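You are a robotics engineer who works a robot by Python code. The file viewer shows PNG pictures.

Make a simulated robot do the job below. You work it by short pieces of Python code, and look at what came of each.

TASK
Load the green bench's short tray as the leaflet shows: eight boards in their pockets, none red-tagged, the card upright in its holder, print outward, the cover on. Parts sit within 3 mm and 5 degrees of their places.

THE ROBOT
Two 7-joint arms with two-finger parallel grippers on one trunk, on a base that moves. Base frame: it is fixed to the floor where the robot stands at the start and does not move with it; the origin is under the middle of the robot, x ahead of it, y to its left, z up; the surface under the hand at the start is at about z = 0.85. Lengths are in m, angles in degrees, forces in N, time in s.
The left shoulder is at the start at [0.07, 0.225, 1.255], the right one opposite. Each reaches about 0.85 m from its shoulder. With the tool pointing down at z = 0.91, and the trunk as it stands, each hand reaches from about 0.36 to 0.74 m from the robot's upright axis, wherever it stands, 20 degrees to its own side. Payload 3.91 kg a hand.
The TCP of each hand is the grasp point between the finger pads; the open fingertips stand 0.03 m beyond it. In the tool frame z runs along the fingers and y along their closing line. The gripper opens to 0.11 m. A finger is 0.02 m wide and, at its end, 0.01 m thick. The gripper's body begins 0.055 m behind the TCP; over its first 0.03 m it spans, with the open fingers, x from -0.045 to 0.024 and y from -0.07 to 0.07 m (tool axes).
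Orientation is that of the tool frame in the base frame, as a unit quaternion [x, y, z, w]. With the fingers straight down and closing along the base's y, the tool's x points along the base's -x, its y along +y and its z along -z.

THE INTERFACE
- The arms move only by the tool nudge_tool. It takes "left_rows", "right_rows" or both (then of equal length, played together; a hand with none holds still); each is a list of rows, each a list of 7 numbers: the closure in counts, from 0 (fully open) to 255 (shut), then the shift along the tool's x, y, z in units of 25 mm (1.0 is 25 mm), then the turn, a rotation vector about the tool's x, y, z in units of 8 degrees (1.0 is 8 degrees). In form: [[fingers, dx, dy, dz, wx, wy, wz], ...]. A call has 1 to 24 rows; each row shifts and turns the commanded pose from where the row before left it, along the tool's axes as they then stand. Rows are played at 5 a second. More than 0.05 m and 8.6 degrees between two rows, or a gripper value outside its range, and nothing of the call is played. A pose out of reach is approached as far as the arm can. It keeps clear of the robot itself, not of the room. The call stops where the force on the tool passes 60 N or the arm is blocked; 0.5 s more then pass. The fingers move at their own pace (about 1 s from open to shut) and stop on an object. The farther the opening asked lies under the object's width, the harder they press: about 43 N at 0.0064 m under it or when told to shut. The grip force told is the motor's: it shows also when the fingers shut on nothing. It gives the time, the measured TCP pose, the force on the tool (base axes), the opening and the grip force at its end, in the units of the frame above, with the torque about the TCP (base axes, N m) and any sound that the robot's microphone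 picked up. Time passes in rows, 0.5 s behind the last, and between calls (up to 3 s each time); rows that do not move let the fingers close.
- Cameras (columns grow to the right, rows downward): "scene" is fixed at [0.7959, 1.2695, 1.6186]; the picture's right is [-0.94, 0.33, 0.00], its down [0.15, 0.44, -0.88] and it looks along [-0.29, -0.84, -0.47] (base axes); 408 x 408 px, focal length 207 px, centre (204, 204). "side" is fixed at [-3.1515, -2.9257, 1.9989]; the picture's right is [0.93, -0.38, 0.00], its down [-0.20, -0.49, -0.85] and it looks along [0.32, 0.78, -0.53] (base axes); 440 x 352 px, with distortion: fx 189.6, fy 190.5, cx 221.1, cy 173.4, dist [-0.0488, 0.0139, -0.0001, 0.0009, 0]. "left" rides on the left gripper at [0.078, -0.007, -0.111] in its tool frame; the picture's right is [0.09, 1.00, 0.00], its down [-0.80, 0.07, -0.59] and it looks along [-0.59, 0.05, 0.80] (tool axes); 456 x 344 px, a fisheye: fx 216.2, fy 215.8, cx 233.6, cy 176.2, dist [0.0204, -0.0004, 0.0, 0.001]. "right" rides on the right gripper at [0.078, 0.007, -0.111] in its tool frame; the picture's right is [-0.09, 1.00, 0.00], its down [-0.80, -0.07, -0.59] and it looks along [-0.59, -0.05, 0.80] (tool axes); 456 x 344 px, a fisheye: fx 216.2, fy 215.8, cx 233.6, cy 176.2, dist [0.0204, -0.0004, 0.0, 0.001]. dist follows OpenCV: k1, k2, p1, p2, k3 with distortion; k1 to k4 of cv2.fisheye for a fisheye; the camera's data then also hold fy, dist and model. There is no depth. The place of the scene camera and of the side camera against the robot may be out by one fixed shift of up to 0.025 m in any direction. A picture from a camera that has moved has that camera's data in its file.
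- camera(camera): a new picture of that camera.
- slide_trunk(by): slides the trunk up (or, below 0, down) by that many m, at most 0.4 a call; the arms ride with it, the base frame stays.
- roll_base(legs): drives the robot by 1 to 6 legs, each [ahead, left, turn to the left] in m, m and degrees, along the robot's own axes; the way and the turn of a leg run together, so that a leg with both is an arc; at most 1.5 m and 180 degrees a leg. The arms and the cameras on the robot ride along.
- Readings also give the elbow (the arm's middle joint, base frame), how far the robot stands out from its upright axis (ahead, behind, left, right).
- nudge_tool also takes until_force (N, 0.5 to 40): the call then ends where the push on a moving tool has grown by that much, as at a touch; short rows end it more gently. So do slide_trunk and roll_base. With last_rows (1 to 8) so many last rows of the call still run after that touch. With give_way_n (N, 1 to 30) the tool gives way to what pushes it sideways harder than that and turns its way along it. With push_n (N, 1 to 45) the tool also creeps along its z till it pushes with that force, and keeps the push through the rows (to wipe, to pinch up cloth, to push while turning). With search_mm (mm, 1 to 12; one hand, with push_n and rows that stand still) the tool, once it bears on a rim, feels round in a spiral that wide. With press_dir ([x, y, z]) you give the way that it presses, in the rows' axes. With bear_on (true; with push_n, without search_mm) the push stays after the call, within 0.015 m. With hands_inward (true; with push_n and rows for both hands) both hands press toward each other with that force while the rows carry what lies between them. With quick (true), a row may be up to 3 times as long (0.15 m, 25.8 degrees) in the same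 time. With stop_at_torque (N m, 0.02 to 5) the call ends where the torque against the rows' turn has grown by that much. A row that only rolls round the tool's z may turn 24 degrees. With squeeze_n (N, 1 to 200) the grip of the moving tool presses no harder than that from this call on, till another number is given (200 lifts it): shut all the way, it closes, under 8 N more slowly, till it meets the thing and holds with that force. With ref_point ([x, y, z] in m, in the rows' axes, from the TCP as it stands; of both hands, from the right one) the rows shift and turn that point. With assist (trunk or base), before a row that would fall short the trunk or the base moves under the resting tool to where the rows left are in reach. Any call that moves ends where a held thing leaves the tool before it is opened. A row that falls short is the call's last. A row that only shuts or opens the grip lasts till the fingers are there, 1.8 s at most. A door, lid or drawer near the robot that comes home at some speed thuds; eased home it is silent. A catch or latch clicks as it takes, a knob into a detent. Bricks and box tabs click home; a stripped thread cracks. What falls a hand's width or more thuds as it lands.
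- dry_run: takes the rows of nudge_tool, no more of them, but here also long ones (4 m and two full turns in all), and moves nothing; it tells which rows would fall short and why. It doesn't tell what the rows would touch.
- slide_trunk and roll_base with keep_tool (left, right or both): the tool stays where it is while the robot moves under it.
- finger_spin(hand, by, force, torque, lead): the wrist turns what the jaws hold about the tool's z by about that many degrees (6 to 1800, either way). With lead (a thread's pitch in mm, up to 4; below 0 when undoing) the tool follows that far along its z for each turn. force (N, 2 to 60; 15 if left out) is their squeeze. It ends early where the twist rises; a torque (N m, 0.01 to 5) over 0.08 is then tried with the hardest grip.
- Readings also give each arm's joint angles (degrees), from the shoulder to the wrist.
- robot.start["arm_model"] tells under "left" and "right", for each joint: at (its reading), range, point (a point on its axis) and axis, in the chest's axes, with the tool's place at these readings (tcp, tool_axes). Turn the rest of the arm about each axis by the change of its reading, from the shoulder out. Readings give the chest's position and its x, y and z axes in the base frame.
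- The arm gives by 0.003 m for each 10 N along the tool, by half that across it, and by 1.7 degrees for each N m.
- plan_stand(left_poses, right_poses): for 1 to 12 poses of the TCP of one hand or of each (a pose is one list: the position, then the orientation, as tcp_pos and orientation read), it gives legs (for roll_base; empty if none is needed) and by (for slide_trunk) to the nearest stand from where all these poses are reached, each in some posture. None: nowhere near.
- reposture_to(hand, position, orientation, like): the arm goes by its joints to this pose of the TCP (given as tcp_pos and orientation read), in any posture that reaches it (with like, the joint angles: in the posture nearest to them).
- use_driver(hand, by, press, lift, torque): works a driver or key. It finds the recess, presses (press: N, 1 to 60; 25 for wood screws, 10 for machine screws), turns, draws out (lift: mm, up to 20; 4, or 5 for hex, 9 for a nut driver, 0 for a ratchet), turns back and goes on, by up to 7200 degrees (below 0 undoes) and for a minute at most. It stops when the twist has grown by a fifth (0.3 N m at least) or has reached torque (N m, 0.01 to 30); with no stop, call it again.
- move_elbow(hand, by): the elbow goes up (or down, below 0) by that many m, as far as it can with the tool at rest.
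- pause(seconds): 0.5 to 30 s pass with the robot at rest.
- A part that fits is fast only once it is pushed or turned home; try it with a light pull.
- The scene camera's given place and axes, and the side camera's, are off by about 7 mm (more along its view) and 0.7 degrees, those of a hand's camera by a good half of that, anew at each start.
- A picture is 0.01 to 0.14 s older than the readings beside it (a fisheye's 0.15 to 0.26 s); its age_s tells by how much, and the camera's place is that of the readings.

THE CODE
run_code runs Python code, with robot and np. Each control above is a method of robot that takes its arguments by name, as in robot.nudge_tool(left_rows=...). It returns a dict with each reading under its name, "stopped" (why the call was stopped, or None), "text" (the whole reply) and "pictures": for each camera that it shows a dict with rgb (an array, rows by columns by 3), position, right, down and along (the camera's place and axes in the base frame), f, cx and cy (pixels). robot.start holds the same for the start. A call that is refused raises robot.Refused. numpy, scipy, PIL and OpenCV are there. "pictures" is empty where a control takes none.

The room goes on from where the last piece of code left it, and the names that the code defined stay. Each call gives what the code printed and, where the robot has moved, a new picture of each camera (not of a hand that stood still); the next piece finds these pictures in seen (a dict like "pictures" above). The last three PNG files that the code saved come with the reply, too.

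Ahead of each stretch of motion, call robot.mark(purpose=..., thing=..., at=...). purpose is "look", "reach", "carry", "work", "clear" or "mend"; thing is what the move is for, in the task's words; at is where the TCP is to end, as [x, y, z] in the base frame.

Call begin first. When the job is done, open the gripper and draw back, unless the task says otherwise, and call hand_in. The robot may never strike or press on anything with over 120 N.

Request:
begin()

```text
The code runs in /workdir/runs/start0.
time: 0.0
left_tcp_pos: [0.3055, -0.0336, 1.2076]
left_orientation: [0.001, 1.0, 0.0, -0.001]
left_wrist_force: [0.5, 0.3, 0.0]
left_moment: [0.01, 0.01, 0.0]
left_width: 0.1102
left_grasp_force: 0.0
left_joint angles: [159.6, 10.4, -110.9, 116.5, -45.3, 57.0, -152.7]
left_elbow: [0.1821, 0.2606, 1.5312]
right_tcp_pos: [0.3242, -0.4025, 1.1932]
right_orientation: [-0.001, 1.0, 0.0, -0.001]
right_wrist_force: [-1.5, 0.5, 0.3]
right_moment: [0.0, 0.02, -0.01]
right_width: 0.11
right_grasp_force: 0.0
right_joint angles: [17.6, 131.1, -0.8, 121.4, -83.8, 43.3, 116.9]
right_elbow: [0.0291, -0.4499, 1.4464]
trunk travel left (down, up): [-0.75, 0.19]
robot x, y, heading: [-0.0026, 0.0026, 0.0]
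stands out: [0.375, 0.265, 0.329, 0.533]
chest position: [0.0033, -0.0019, 1.2549]
chest axes: [[1.0, 0.0, -0.0023], [0.0, 1.0, 0.0017], [0.0023, -0.0017, 1.0]]
at 0 s; pictures: scene, right, left, side
```

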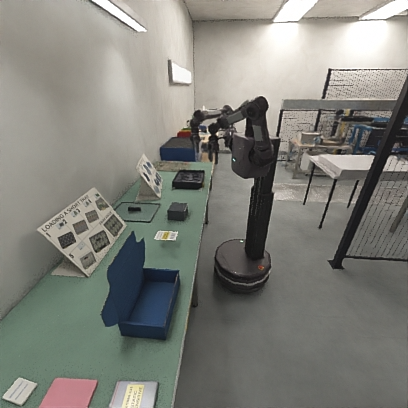

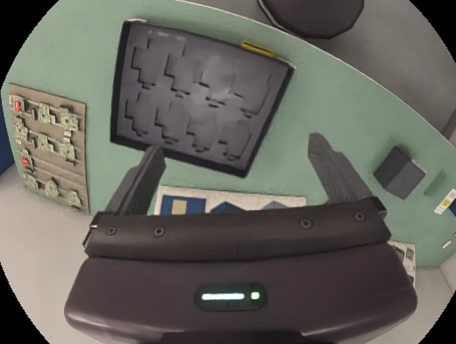

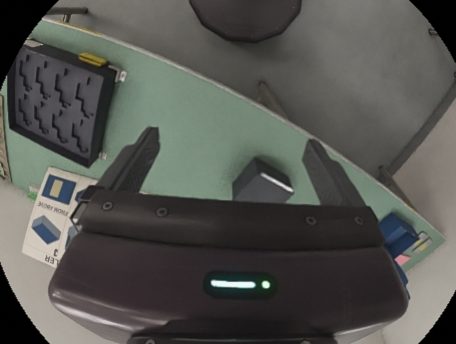

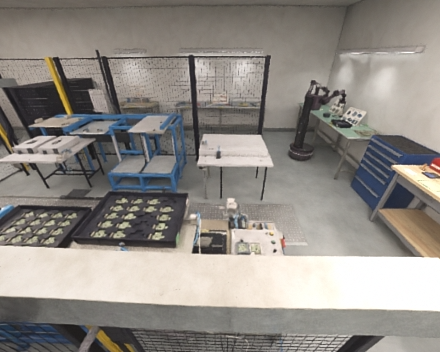

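```python
import numpy as np, cv2
from PIL import Image
print(robot.start.keys())
P=robot.start['pictures']
for k,v in P.items():
    print(k,{a:b for a,b in v.items() if a!='rgb'})
print(robot.start['arm_model'])
def up(rgb,box=None,s=4,name='a.png'):
    im=Image.fromarray(rgb)
    if box: im=im.crop(box)
    im=im.resize((im.width*s,im.height*s),Image.LANCZOS); im.save(name)
up(P['scene']['rgb'],(20,130,230,408),5,'a.png')
up(P['right']['rgb'],None,3,'b.png')
up(P['left']['rgb'],None,3,'c.png')
```

```text
dict_keys(['stopped', 'text', 'time', 'left_tcp_pos', 'left_orientation', 'left_wrist_force', 'left_moment', 'left_width', 'left_grasp_force', 'left_joint angles', 'left_elbow', 'right_tcp_pos', 'right_orientation', 'right_wrist_force', 'right_moment', 'right_width', 'right_grasp_force', 'right_joint angles', 'right_elbow', 'trunk travel left (down, up)', 'robot x, y, heading', 'stands out', 'chest position', 'chest axes', 'pictures', 'arm_model'])
scene {'position': array([0.7959, 1.2695, 1.6186]), 'right': array([-0.9444,  0.3289,  0.    ]), 'down': array([ 0.1532,  0.4399, -0.8849]), 'along': array([-0.291 , -0.8356, -0.4659]), 'f': 206.9, 'cx': 204.0, 'cy': 204.0, 'age_s': 0.027}
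right {'position': array([ 0.2454, -0.3962,  1.3051]), 'right': array([ 0.0872,  0.9962, -0.0013]), 'down': array([ 0.8017, -0.0694,  0.5937]), 'along': array([ 0.5913, -0.0529, -0.8047]), 'f': 216.2, 'cx': 233.6, 'cy': 176.2, 'fy': 215.8, 'dist': array([ 0.0204, -0.0004,  0.    ,  0.001 ]), 'model': 'fisheye', 'age_s': 0.176}
left {'position': array([ 0.228 , -0.0406,  1.3188]), 'right': array([-0.0885,  0.9961,  0.0015]), 'down': array([0.802 , 0.0704, 0.5932]), 'along': array([ 0.5908,  0.0537, -0.8051]), 'f': 216.2, 'cx': 233.6, 'cy': 176.2, 'fy': 215.8, 'dist': array([ 0.0204, -0.0004,  0.    ,  0.001 ]), 'model': 'fisheye', 'age_s': 0.188}
side {'position': array([-3.1515, -2.9257,  1.9989]), 'right': array([ 0.9255, -0.3787,  0.    ]), 'down': array([-0.2014, -0.4923, -0.8468]), 'along': array([ 0.3207,  0.7837, -0.5319]), 'f': 189.6, 'cx': 221.1, 'cy': 173.4, 'fy': 190.5, 'dist': array([-0.0488,  0.0139, -0.0001,  0.0009,  0.    ]), 'model': 'radial', 'age_s': 0.02}
{'left': {'at': [159.59, 10.37, -110.94, 116.54, -45.27, 57.0, -152.65], 'range': [[-66.0, 170.0], [-23.0, 147.0], [-147.0, 147.0], [2.0, 144.0], [-84.0, 84.0], [-115.0, 115.0], [-172.0, 172.0]], 'point': [[0.0671, 0.1572, 0.0001], [0.0671, 0.2272, 0.0], [0.0978, 0.2435, 0.083], [0.1772, 0.2633, 0.2774], [0.2437, 0.001, 0.1858], [0.2997, -0.028, 0.1452], [0.2999, -0.0281, 0.0902]], 'axis': [[0.0, -1.0, 0.0017], [-0.938, 0.0006, 0.3465], [-0.3409, -0.1816, -0.9224], [0.8538, 0.3508, -0.3846], [-0.4808, 0.2481, -0.841], [0.4591, 0.8884, -0.0004], [-0.0036, 0.0023, 1.0]], 'slides': [False, False, False, False, False, False, False], 'tcp': [0.3004, -0.0284, -0.0448], 'tool_axes': [[-1.0, -0.0003, -0.0036], [-0.0003, 1.0, -0.0023], [0.0036, -0.0023, -1.0]]}, 'right': {'at': [17.59, 131.13, -0.82, 121.42, -83.8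, 43.34, 116.91], 'range': [[-66.0, 170.0], [-23.0, 147.0], [-147.0, 147.0], [2.0, 144.0], [-84.0, 84.0], [-115.0, 115.0], [-172.0, 172.0]], 'point': [[0.0671, -0.1528, 0.0006], [0.0671, -0.2228, 0.0007], [0.0491, -0.2905, 0.0572], [0.0261, -0.4486, 0.195], [0.2949, -0.352, 0.187], [0.3184, -0.398, 0.1327], [0.3186, -0.3981, 0.0777]], 'axis': [[0.0, -1.0, 0.0017], [-0.9525, -0.0005, -0.3044], [-0.2003, -0.7521, 0.6279], [-0.2156, 0.659, 0.7206], [0.3274, -0.6464, 0.6892], [0.8913, 0.4534, 0.0019], [0.0035, -0.0027, -1.0]], 'slides': [False, False, False, False, False, False, False], 'tcp': [0.319, -0.3985, -0.0573], 'tool_axes': [[-1.0, -0.0008, -0.0035], [-0.0008, 1.0, -0.0027], [0.0035, -0.0027, -1.0]]}}
at 0 s; pictures: a.png, b.png, c.png
```

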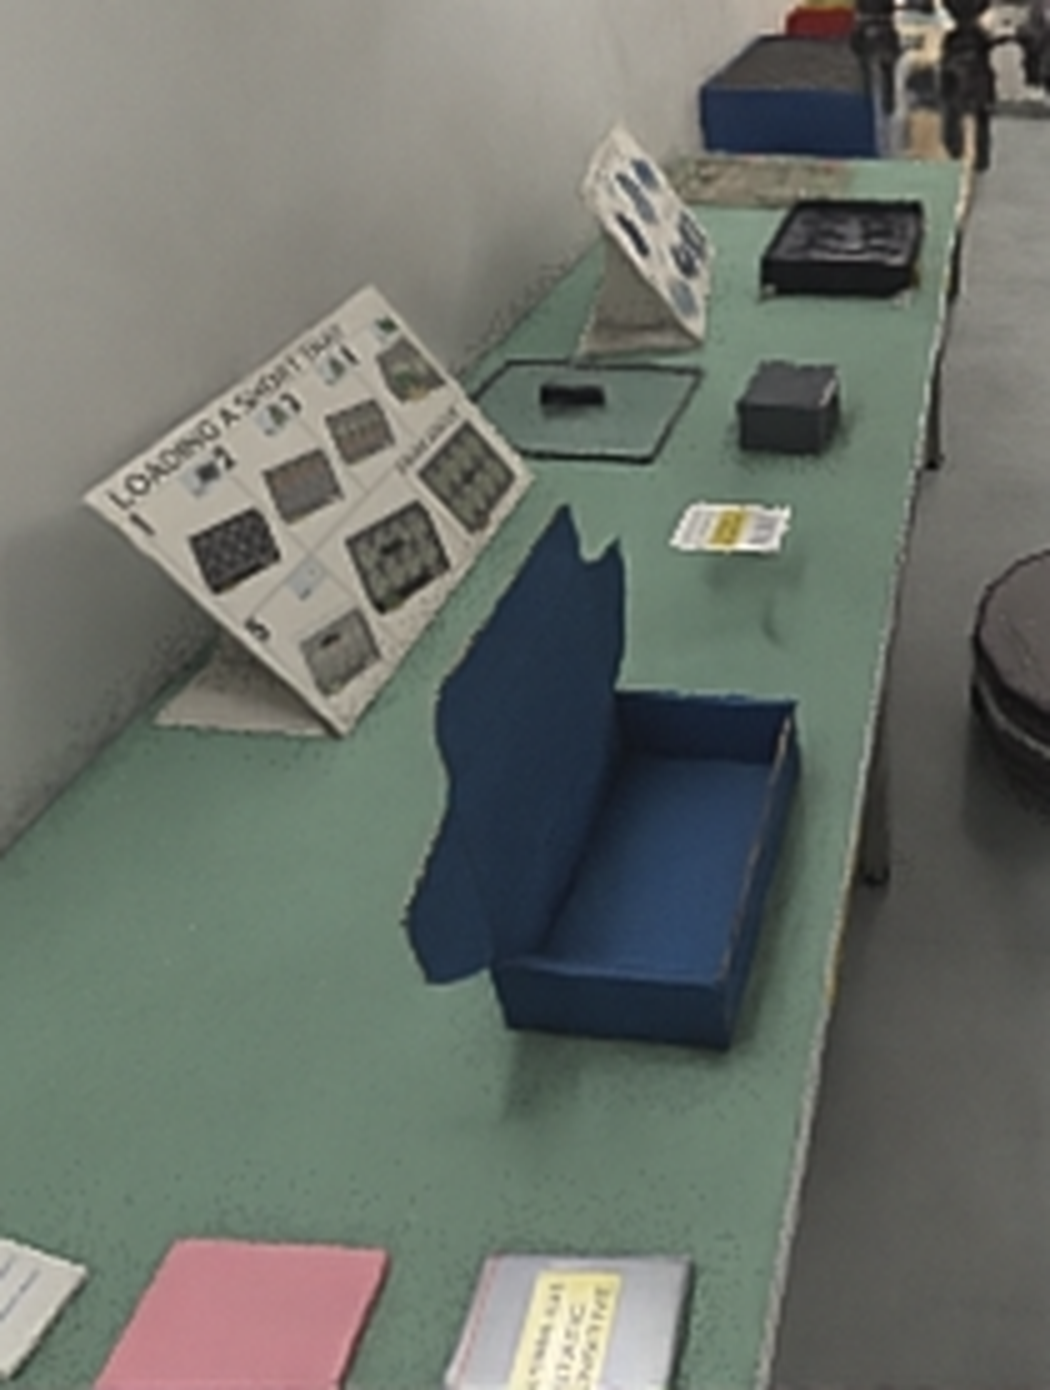

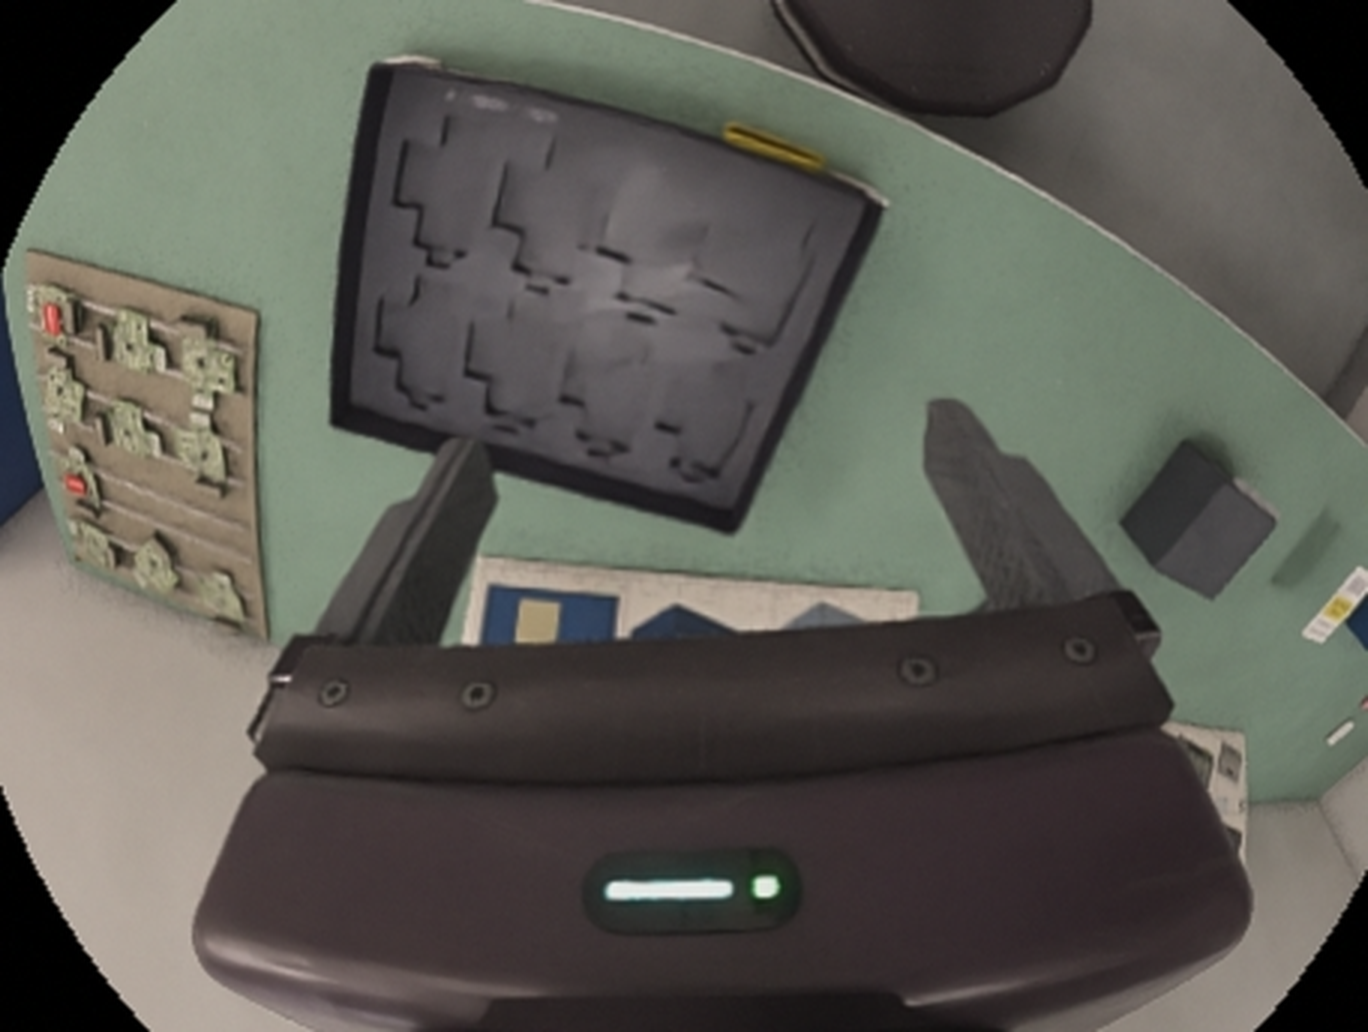

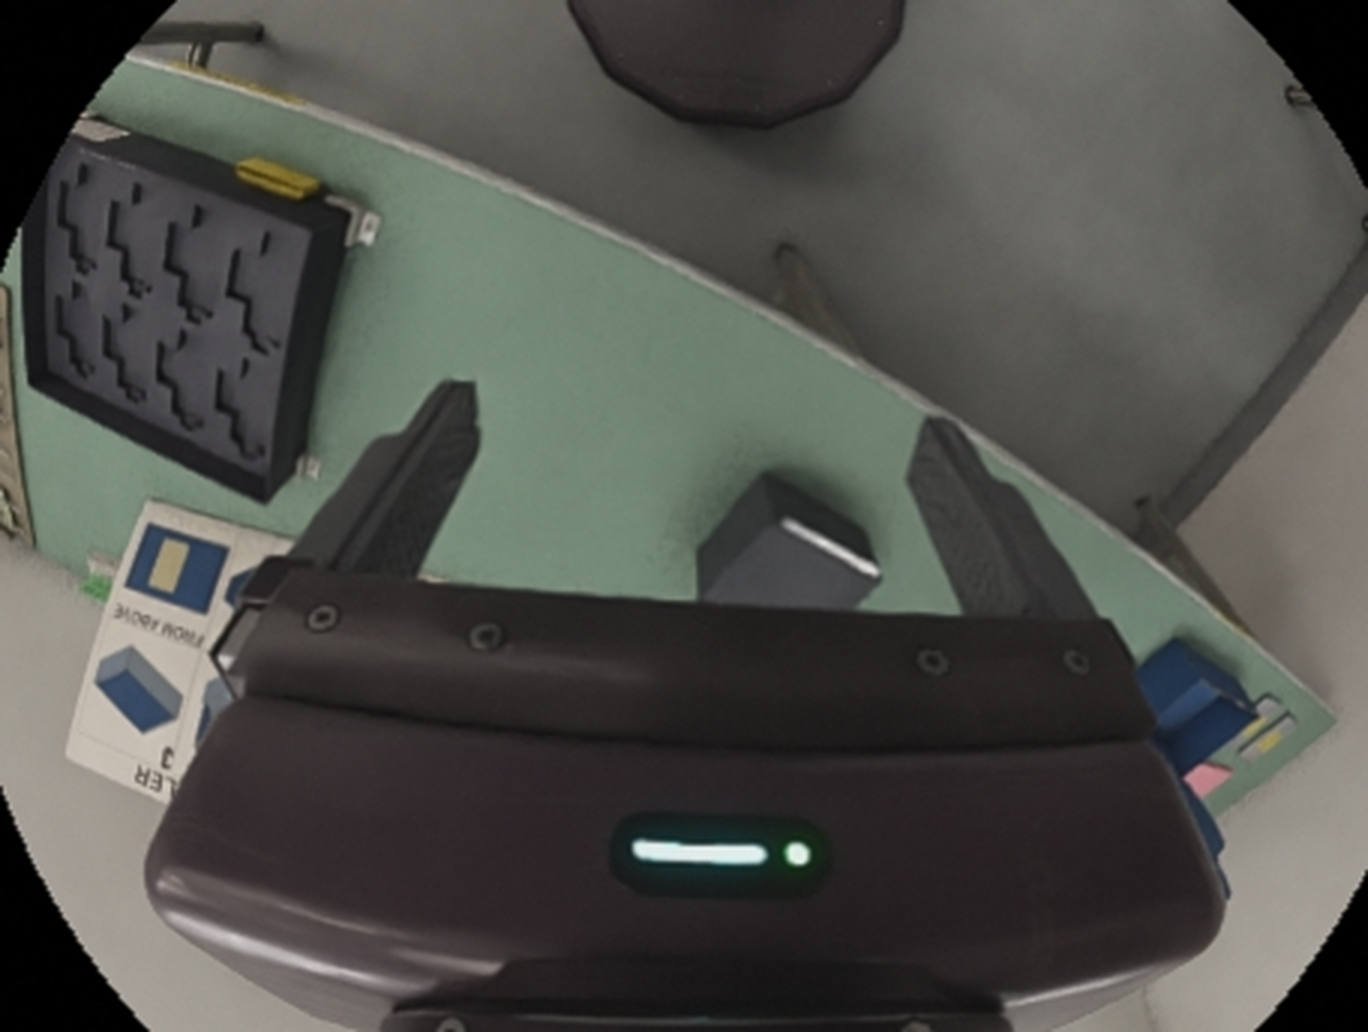

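```python
import time
from scipy.spatial.transform import Rotation as Rot
def proj(c,X):
    X=np.asarray(X,float); d=X-np.asarray(c['position'])
    x=d@np.asarray(c['right']); y=d@np.asarray(c['down']); z=d@np.asarray(c['along'])
    fx=c['f']; fy=c.get('fy',fx)
    m=c.get('model')
    if m=='fisheye':
        r=np.hypot(x,y); th=np.arctan2(r,z); k=c['dist']
        td=th*(1+k[0]*th**2+k[1]*th**4+k[2]*th**6+k[3]*th**8)
        s=td/np.maximum(r,1e-9)
        return np.stack([c['cx']+fx*x*s,c['cy']+fy*y*s],-1)
    z=np.where(z>1e-6,z,1e-6)
    a=x/z;b=y/z
    if m=='radial':
        k=c['dist'];r2=a*a+b*b;g=1+k[0]*r2+k[1]*r2**2+k[4]*r2**3
        a,b=a*g+2*k[2]*a*b+k[3]*(r2+2*a*a),b*g+k[2]*(r2+2*b*b)+2*k[3]*a*b
    return np.stack([c['cx']+fx*a,c['cy']+fy*b],-1)
def ray(c,uv):
    uv=np.asarray(uv,float); fx=c['f']; fy=c.get('fy',fx)
    a=(uv[...,0]-c['cx'])/fx; b=(uv[...,1]-c['cy'])/fy
    if c.get('model')=='fisheye':
        td=np.hypot(a,b); th=td.copy(); k=c['dist']
        for _ in range(12): th=td/(1+k[0]*th**2+k[1]*th**4+k[2]*th**6+k[3]*th**8)
        s=np.sin(th)/np.maximum(td,1e-9); x,y,z=a*s,b*s,np.cos(th)
    else: x,y,z=a,b,np.ones_like(a)
    d=x[...,None]*np.asarray(c['right'])+y[...,None]*np.asarray(c['down'])+z[...,None]*np.asarray(c['along'])
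    return d/np.linalg.norm(d,axis=-1,keepdims=True)
def hit(c,uv,z):
    d=ray(c,uv); p=np.asarray(c['position']); t=(z-p[2])/d[...,2]
    return p+t[...,None]*d
def tri(obs):
    A=np.zeros((3,3));b=np.zeros(3)
    for c,uv in obs:
        d=ray(c,uv);M=np.eye(3)-np.outer(d,d);A+=M;b+=M@np.asarray(c['position'])
    X=np.linalg.solve(A,b)
    return X,[np.round(proj(c,X)-np.asarray(uv),1) for c,uv in obs]
def warp(c,O,U,V,w,h,res,img=None):
    # O centre, U right, V down
    jj,ii=np.meshgrid((np.arange(int(round(w/res)))+.5)*res-w/2,(np.arange(int(round(h/res)))+.5)*res-h/2)
    X=np.asarray(O,float)+jj[...,None]*np.asarray(U,float)+ii[...,None]*np.asarray(V,float)
    uv=proj(c,X).astype(np.float32)
    return cv2.remap(c['rgb'] if img is None else img,uv[...,0],uv[...,1],cv2.INTER_CUBIC)
def avg(name,n=6):
    L=[robot.camera(camera=name)['pictures'][name] for _ in range(n)]
    c=dict(L[-1]); c['rgb']=np.clip(np.mean([l['rgb'].astype(float) for l in L],0)+.5,0,255).astype(np.uint8)
    return c
def save(a,n): Image.fromarray(np.asarray(a).astype(np.uint8)).save(n)
def top(c,cx,cy,z,w,h,res,grid=0.1,gain=1):
    # picture: up=+x, left=+y
    im=warp(c,[cx,cy,z],[0,-1,0],[-1,0,0],w,h,res)
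    im=np.ascontiguousarray(np.clip(im*float(gain),0,255).astype(np.uint8))
    if grid:
        for y in np.arange(np.ceil((cy-w/2)/grid)*grid,cy+w/2,grid):
            u=int((cy+w/2-y)/res); cv2.line(im,(u,0),(u,12),(255,255,0),1); cv2.putText(im,'%.2f'%y,(u+2,22),0,0.4,(255,255,0),1)
            for x in np.arange(np.ceil((cx-h/2)/grid)*grid,cx+h/2,grid):
                v=int((cx+h/2-x)/res); cv2.drawMarker(im,(u,v),(255,255,0),0,5)
        for x in np.arange(np.ceil((cx-h/2)/grid)*grid,cx+h/2,grid):
            v=int((cx+h/2-x)/res); cv2.putText(im,'%.2f'%x,(2,v),0,0.4,(255,255,0),1)
    return im
t=time.time()
S0=avg('scene',8);R0=avg('right',6);L0=avg('left',6)
print(time.time()-t, robot.camera(camera='scene')['text'])
save(top(S0,0.5,0.1,0.85,2.2,1.3,0.0015),'a.png')
save(top(R0,0.35,-0.4,0.85,1.4,1.0,0.001),'b.png')
up(S0['rgb'],(30,180,135,285),10,'c.png')
```

```text
46.8902690410614 taken
at 0 s; pictures: a.png, b.png, c.png
```

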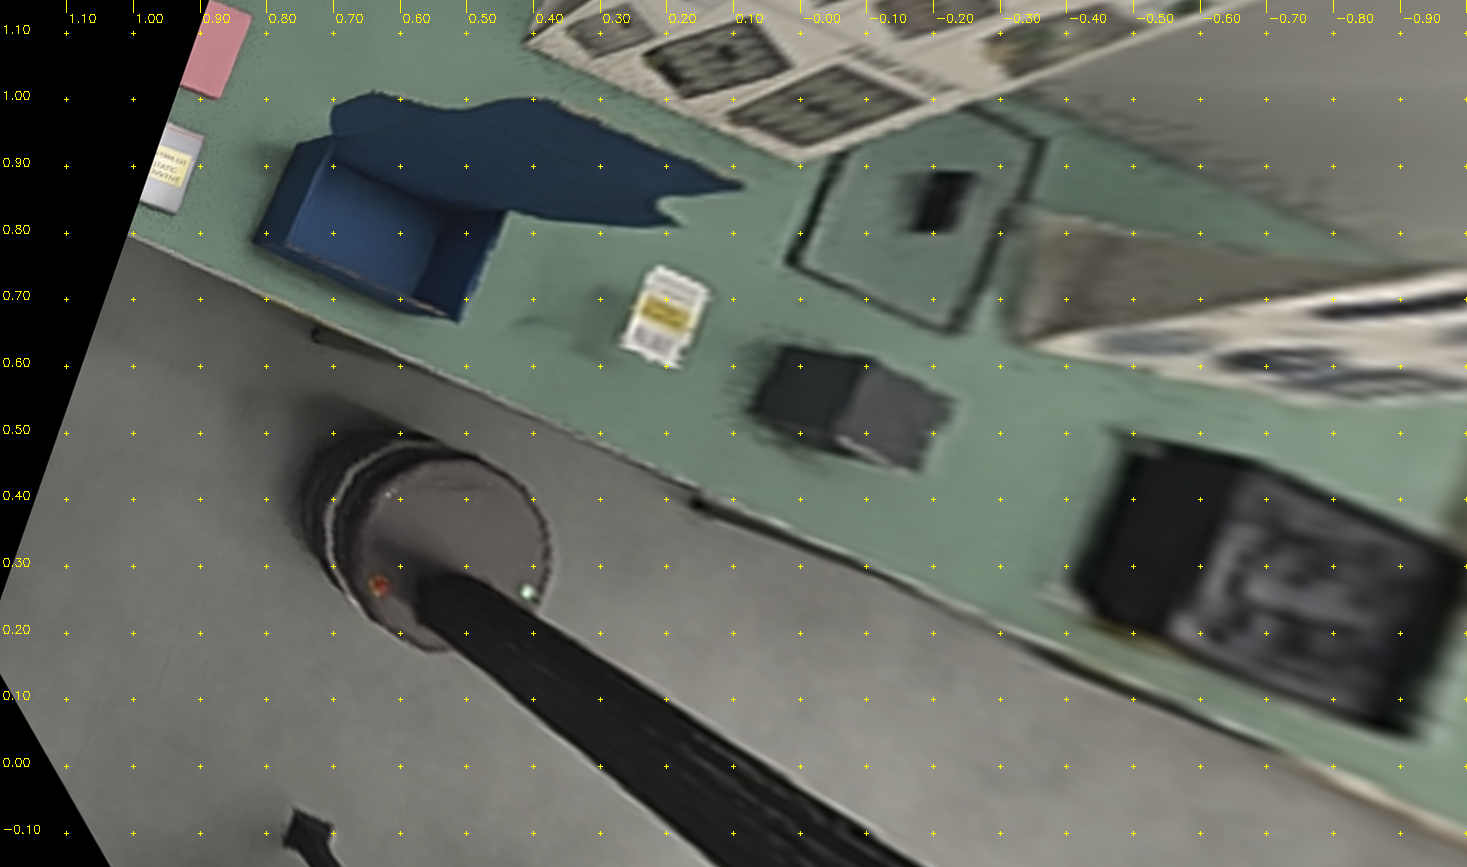

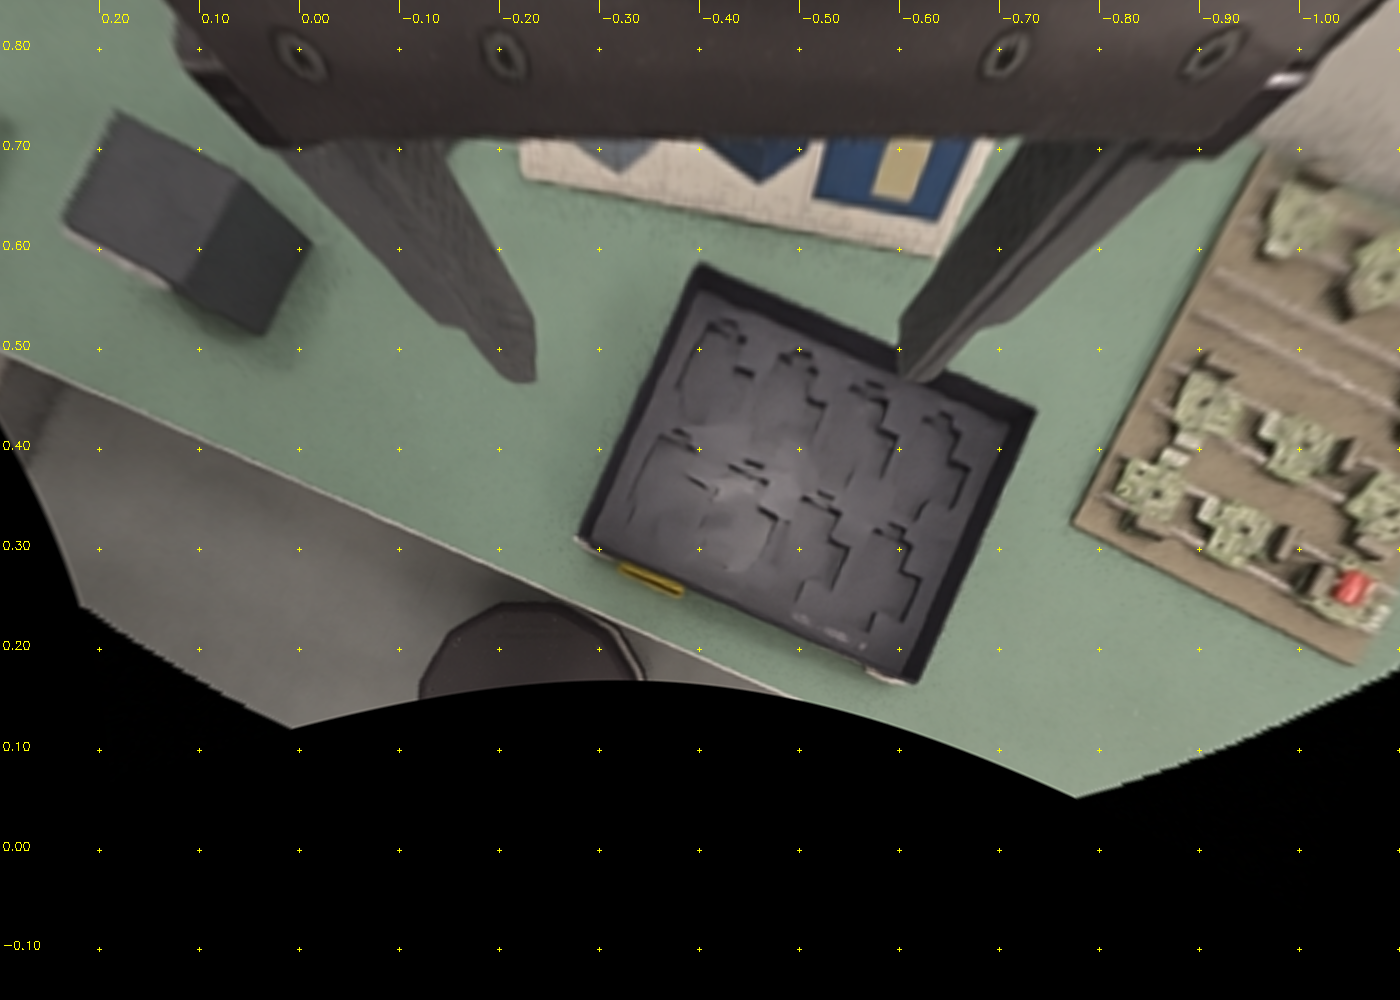

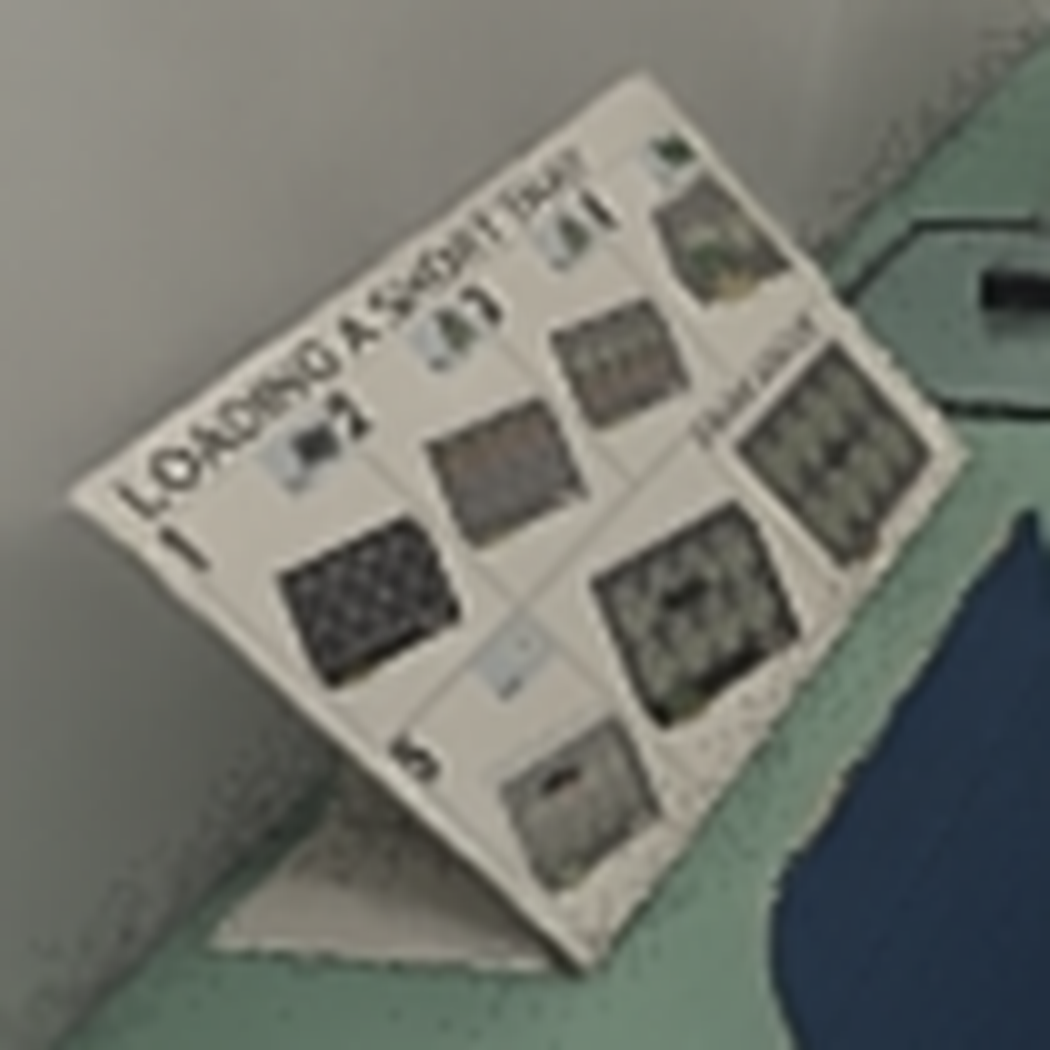

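```python
up(S0['rgb'],(115,185,205,265),12,'a.png')
up(R0['rgb'],(360,130,456,290),8,'b.png')
D0=avg('side',3)
up(D0['rgb'],(285,70,440,200),8,'c.png')
print(tri([(S0,(166,235.5)),(R0,(446,201.5))]))
print(tri([(S0,(187.5,204)),(R0,(425,174)),(L0,(293.5,191))]))
```

```text
(array([0.69087892, 0.32570098, 0.93635091]), [array([-0.4, -0.1]), array([ 0.3, -0.6])])
(array([0.51242497, 0.09338619, 0.97550988]), [array([-1.6,  1.3]), array([ 8.8, -3.9]), array([-9.3,  1.1])])
at 0 s; pictures: a.png, b.png, c.png
```

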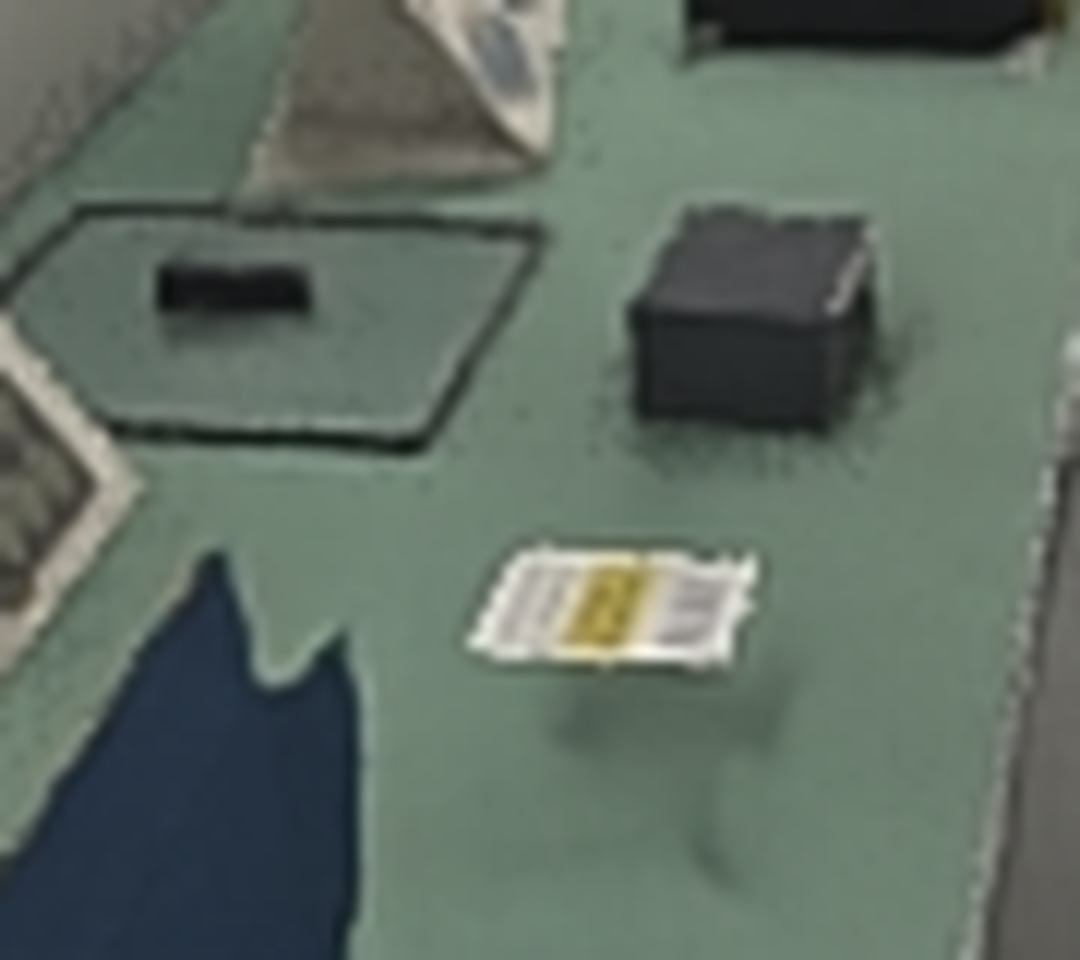

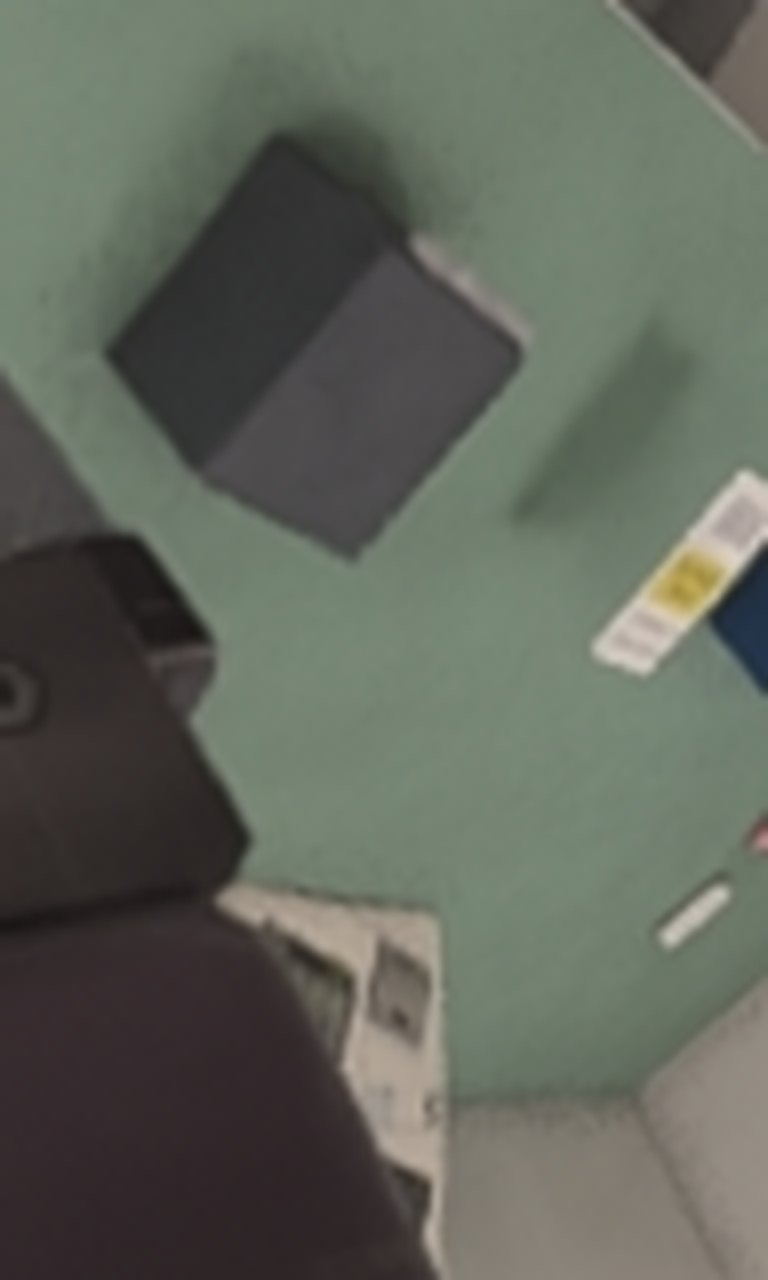

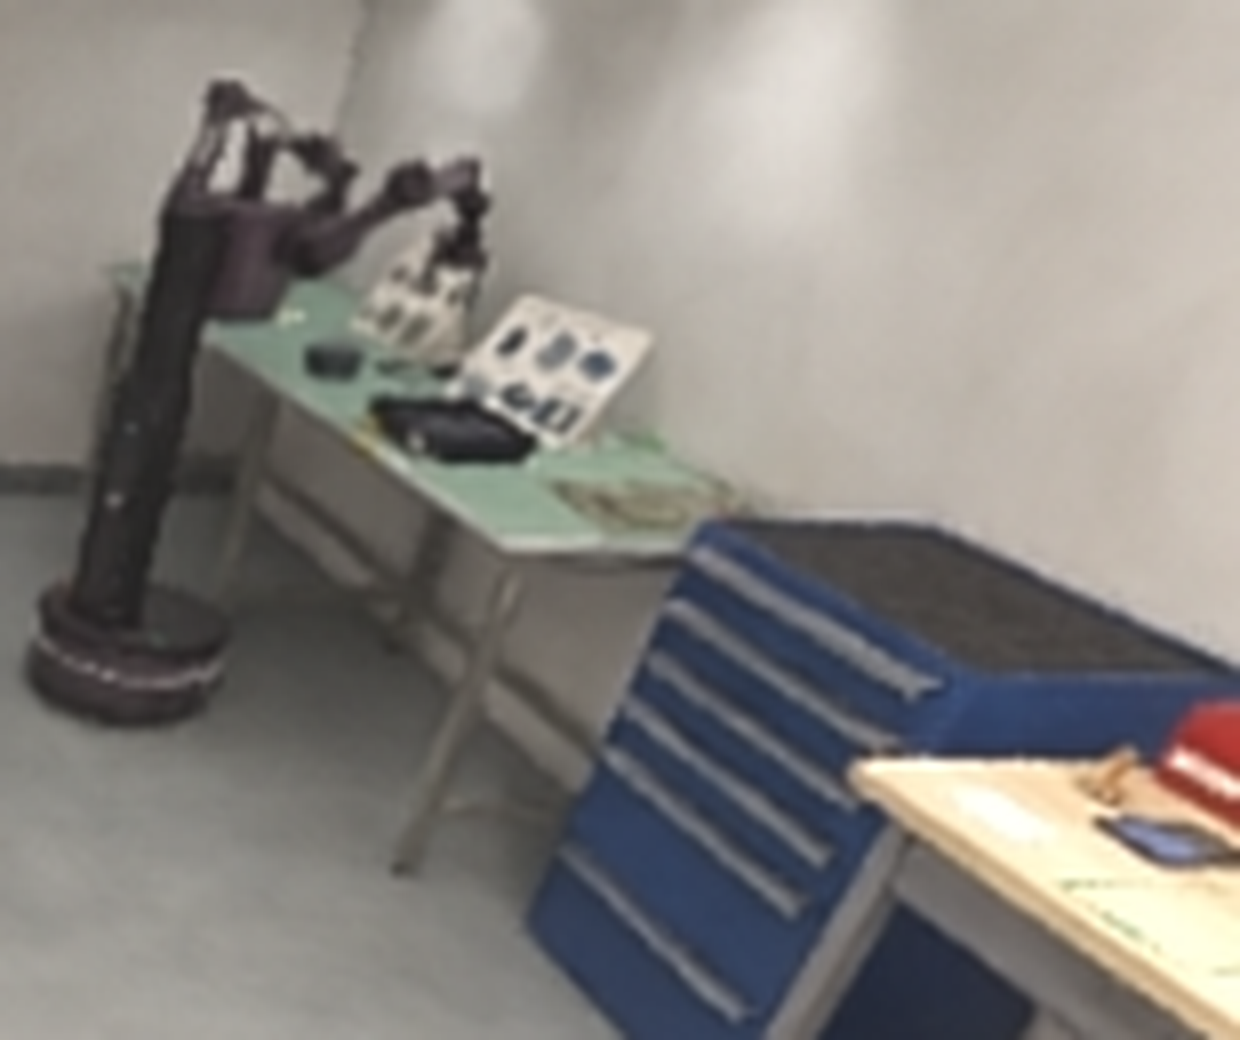

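```python
a=np.radians(-24.4); N=np.array([np.cos(a),np.sin(a),0]); U=np.array([-np.sin(a),np.cos(a),0]); Z=np.array([0,0,1.])
def B(p): p=np.asarray(p,float); return np.round(np.stack([p@N,p@U,p[...,2]],-1),4)
def W(n,u,z): return n*N+u*U+z*Z
for nm,c,uv in [('legL',L0,(262,83)),('leg2',L0,(381,167)),('leg3',L0,(67,21)),('legS',S0,(195,306)),('legS2',S0,(206.5,223)),('base front',L0,(246,42)),('base f R',R0,(320,38))]:
    print(nm,B(hit(c,uv,0.0)),B(hit(c,uv,0.25)))
print('side legs',B(hit(D0,(285+403/8,70+873/8),0)),B(hit(D0,(285+390/8,70+650/8),0)))
for uv in [(50,21),(150,56),(280,117),(400,200)]: print('edge L',B(hit(L0,uv,0.85)))
for uv in [(190,2),(260,24),(350,72),(440,138)]: print('edge R',B(hit(R0,uv,0.85)))
print('tray far-left top',*[B(x) if i==0 else x for i,x in enumerate(tri([(L0,(268/3,500/3)),(R0,(735/3,531/3))]))])
print('tray far-right top',*[B(x) if i==0 else x for i,x in enumerate(tri([(L0,(29/3,382/3)),(R0,(332/3,423/3))]))])
print('holder',*[B(x) if i==0 else x for i,x in enumerate(tri([(L0,(270/3,165/3)),(R0,(773/3,143/3))]))])
print('mailer leaflet',*[B(x) if i==0 else x for i,x in enumerate(tri([(L0,(149/3,501/3)),(R0,(480/3,557/3))]))])
print('mat',*[B(x) if i==0 else x for i,x in enumerate(tri([(L0,(7/3,287/3)),(R0,(257/3,311/3))]))])
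print('green',B(hit(L0,(32,196),0.88)),B(hit(L0,(32,196),0.92)))
for uv in [(37,229.7),(94,187),(89,277.5),(127,225.5)]:
    print(uv,[B(hit(S0,uv,z)) for z in (0.85,1.05,1.1)])
def topB(c,n,u,z,w,h,res,grid=0.1,gain=1,img=None):
    im=warp(c,W(n,u,z),-U,-N,w,h,res,img)
    im=np.ascontiguousarray(np.clip(im*float(gain),0,255).astype(np.uint8))
    if grid:
        f='%.2f' if grid>=0.01 else '%.3f'
        for y in np.arange(np.ceil((u-w/2)/grid)*grid,u+w/2,grid):
            x_=int((u+w/2-y)/res); cv2.line(im,(x_,0),(x_,12),(255,255,0),1); cv2.putText(im,f%y,(x_+2,22),0,0.4,(255,255,0),1)
            for x in np.arange(np.ceil((n-h/2)/grid)*grid,n+h/2,grid):
                v=int((n+h/2-x)/res); cv2.drawMarker(im,(x_,v),(255,255,0),0,5)
        for x in np.arange(np.ceil((n-h/2)/grid)*grid,n+h/2,grid):
            v=int((n+h/2-x)/res); cv2.putText(im,f%x,(2,v),0,0.4,(255,255,0),1)
    return im
save(topB(R0,0.7,-0.55,0.86,1.0,0.8,0.0008),'a.png')
save(topB(L0,0.7,-0.3,0.86,1.2,0.9,0.001),'b.png')
```

```text
legL [0.3748 0.3417 0.    ] [0.3463 0.2877 0.25  ]
leg2 [0.3606 1.5936 0.    ] [0.3348 1.3024 0.25  ]
leg3 [ 0.5071 -1.0275  0.    ] [ 0.4535 -0.8218  0.25  ]
legS [0.3846 0.3213 0.    ] [0.3562 0.501  0.25  ]
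legS2 [ 0.3905 -0.999   0.    ] [ 0.3611 -0.6154  0.25  ]
base front [0.2087 0.1315 0.    ] [0.2117 0.1174 0.25  ]
base f R [0.1842 0.2002 0.    ] [0.2231 0.1121 0.25  ]
side legs [ 0.3871 -0.9078  0.    ] [ 0.9198  0.3237 -0.    ]
edge L [ 0.3371 -0.3861  0.85  ]
edge L [ 0.3347 -0.0843  0.85  ]
edge L [0.3236 0.2374 0.85  ]
edge L [0.3161 0.823  0.85  ]
edge R [ 0.3413 -0.3645  0.85  ]
edge R [ 0.3422 -0.2219  0.85  ]
edge R [ 0.3495 -0.0018  0.85  ]
edge R [0.3426 0.4205 0.85  ]
tray far-left top [ 0.6505 -0.1403  0.911 ] [array([-0.1,  1.5]), array([-0.1, -1.8])]
tray far-right top [ 0.6577 -0.4575  0.9106] [array([0., 1.]), array([-0.2, -1.3])]
holder [ 0.3831 -0.2144  0.8735] [array([0.2, 3. ]), array([-0.3, -3.6])]
mailer leaflet [ 0.8009 -0.3334  0.8497] [array([-0.1,  0.8]), array([-0.1, -1. ])]
mat [ 0.6125 -0.5687  0.8492] [array([0.1, 1. ]), array([-0.3, -1.3])]
green [ 0.9754 -0.4208  0.88  ] [ 0.9069 -0.3772  0.92  ]
(37, 229.7) [array([1.3734, 0.4832, 0.85  ]), array([1.0682, 0.7439, 1.05  ]), array([0.9919, 0.809 , 1.1   ])]
(94, 187) [array([ 1.3989, -0.2179,  0.85  ]), array([1.087 , 0.2252, 1.05  ]), array([1.0091, 0.3359, 1.1   ])]
(89, 277.5) [array([0.8099, 0.8288, 0.85  ]), array([0.6513, 0.9996, 1.05  ]), array([0.6116, 1.0422, 1.1   ])]
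(127, 225.5) [array([0.8155, 0.3837, 0.85  ]), array([0.6554, 0.6703, 1.05  ]), array([0.6154, 0.7419, 1.1   ])]
at 0 s; pictures: a.png, b.png
```

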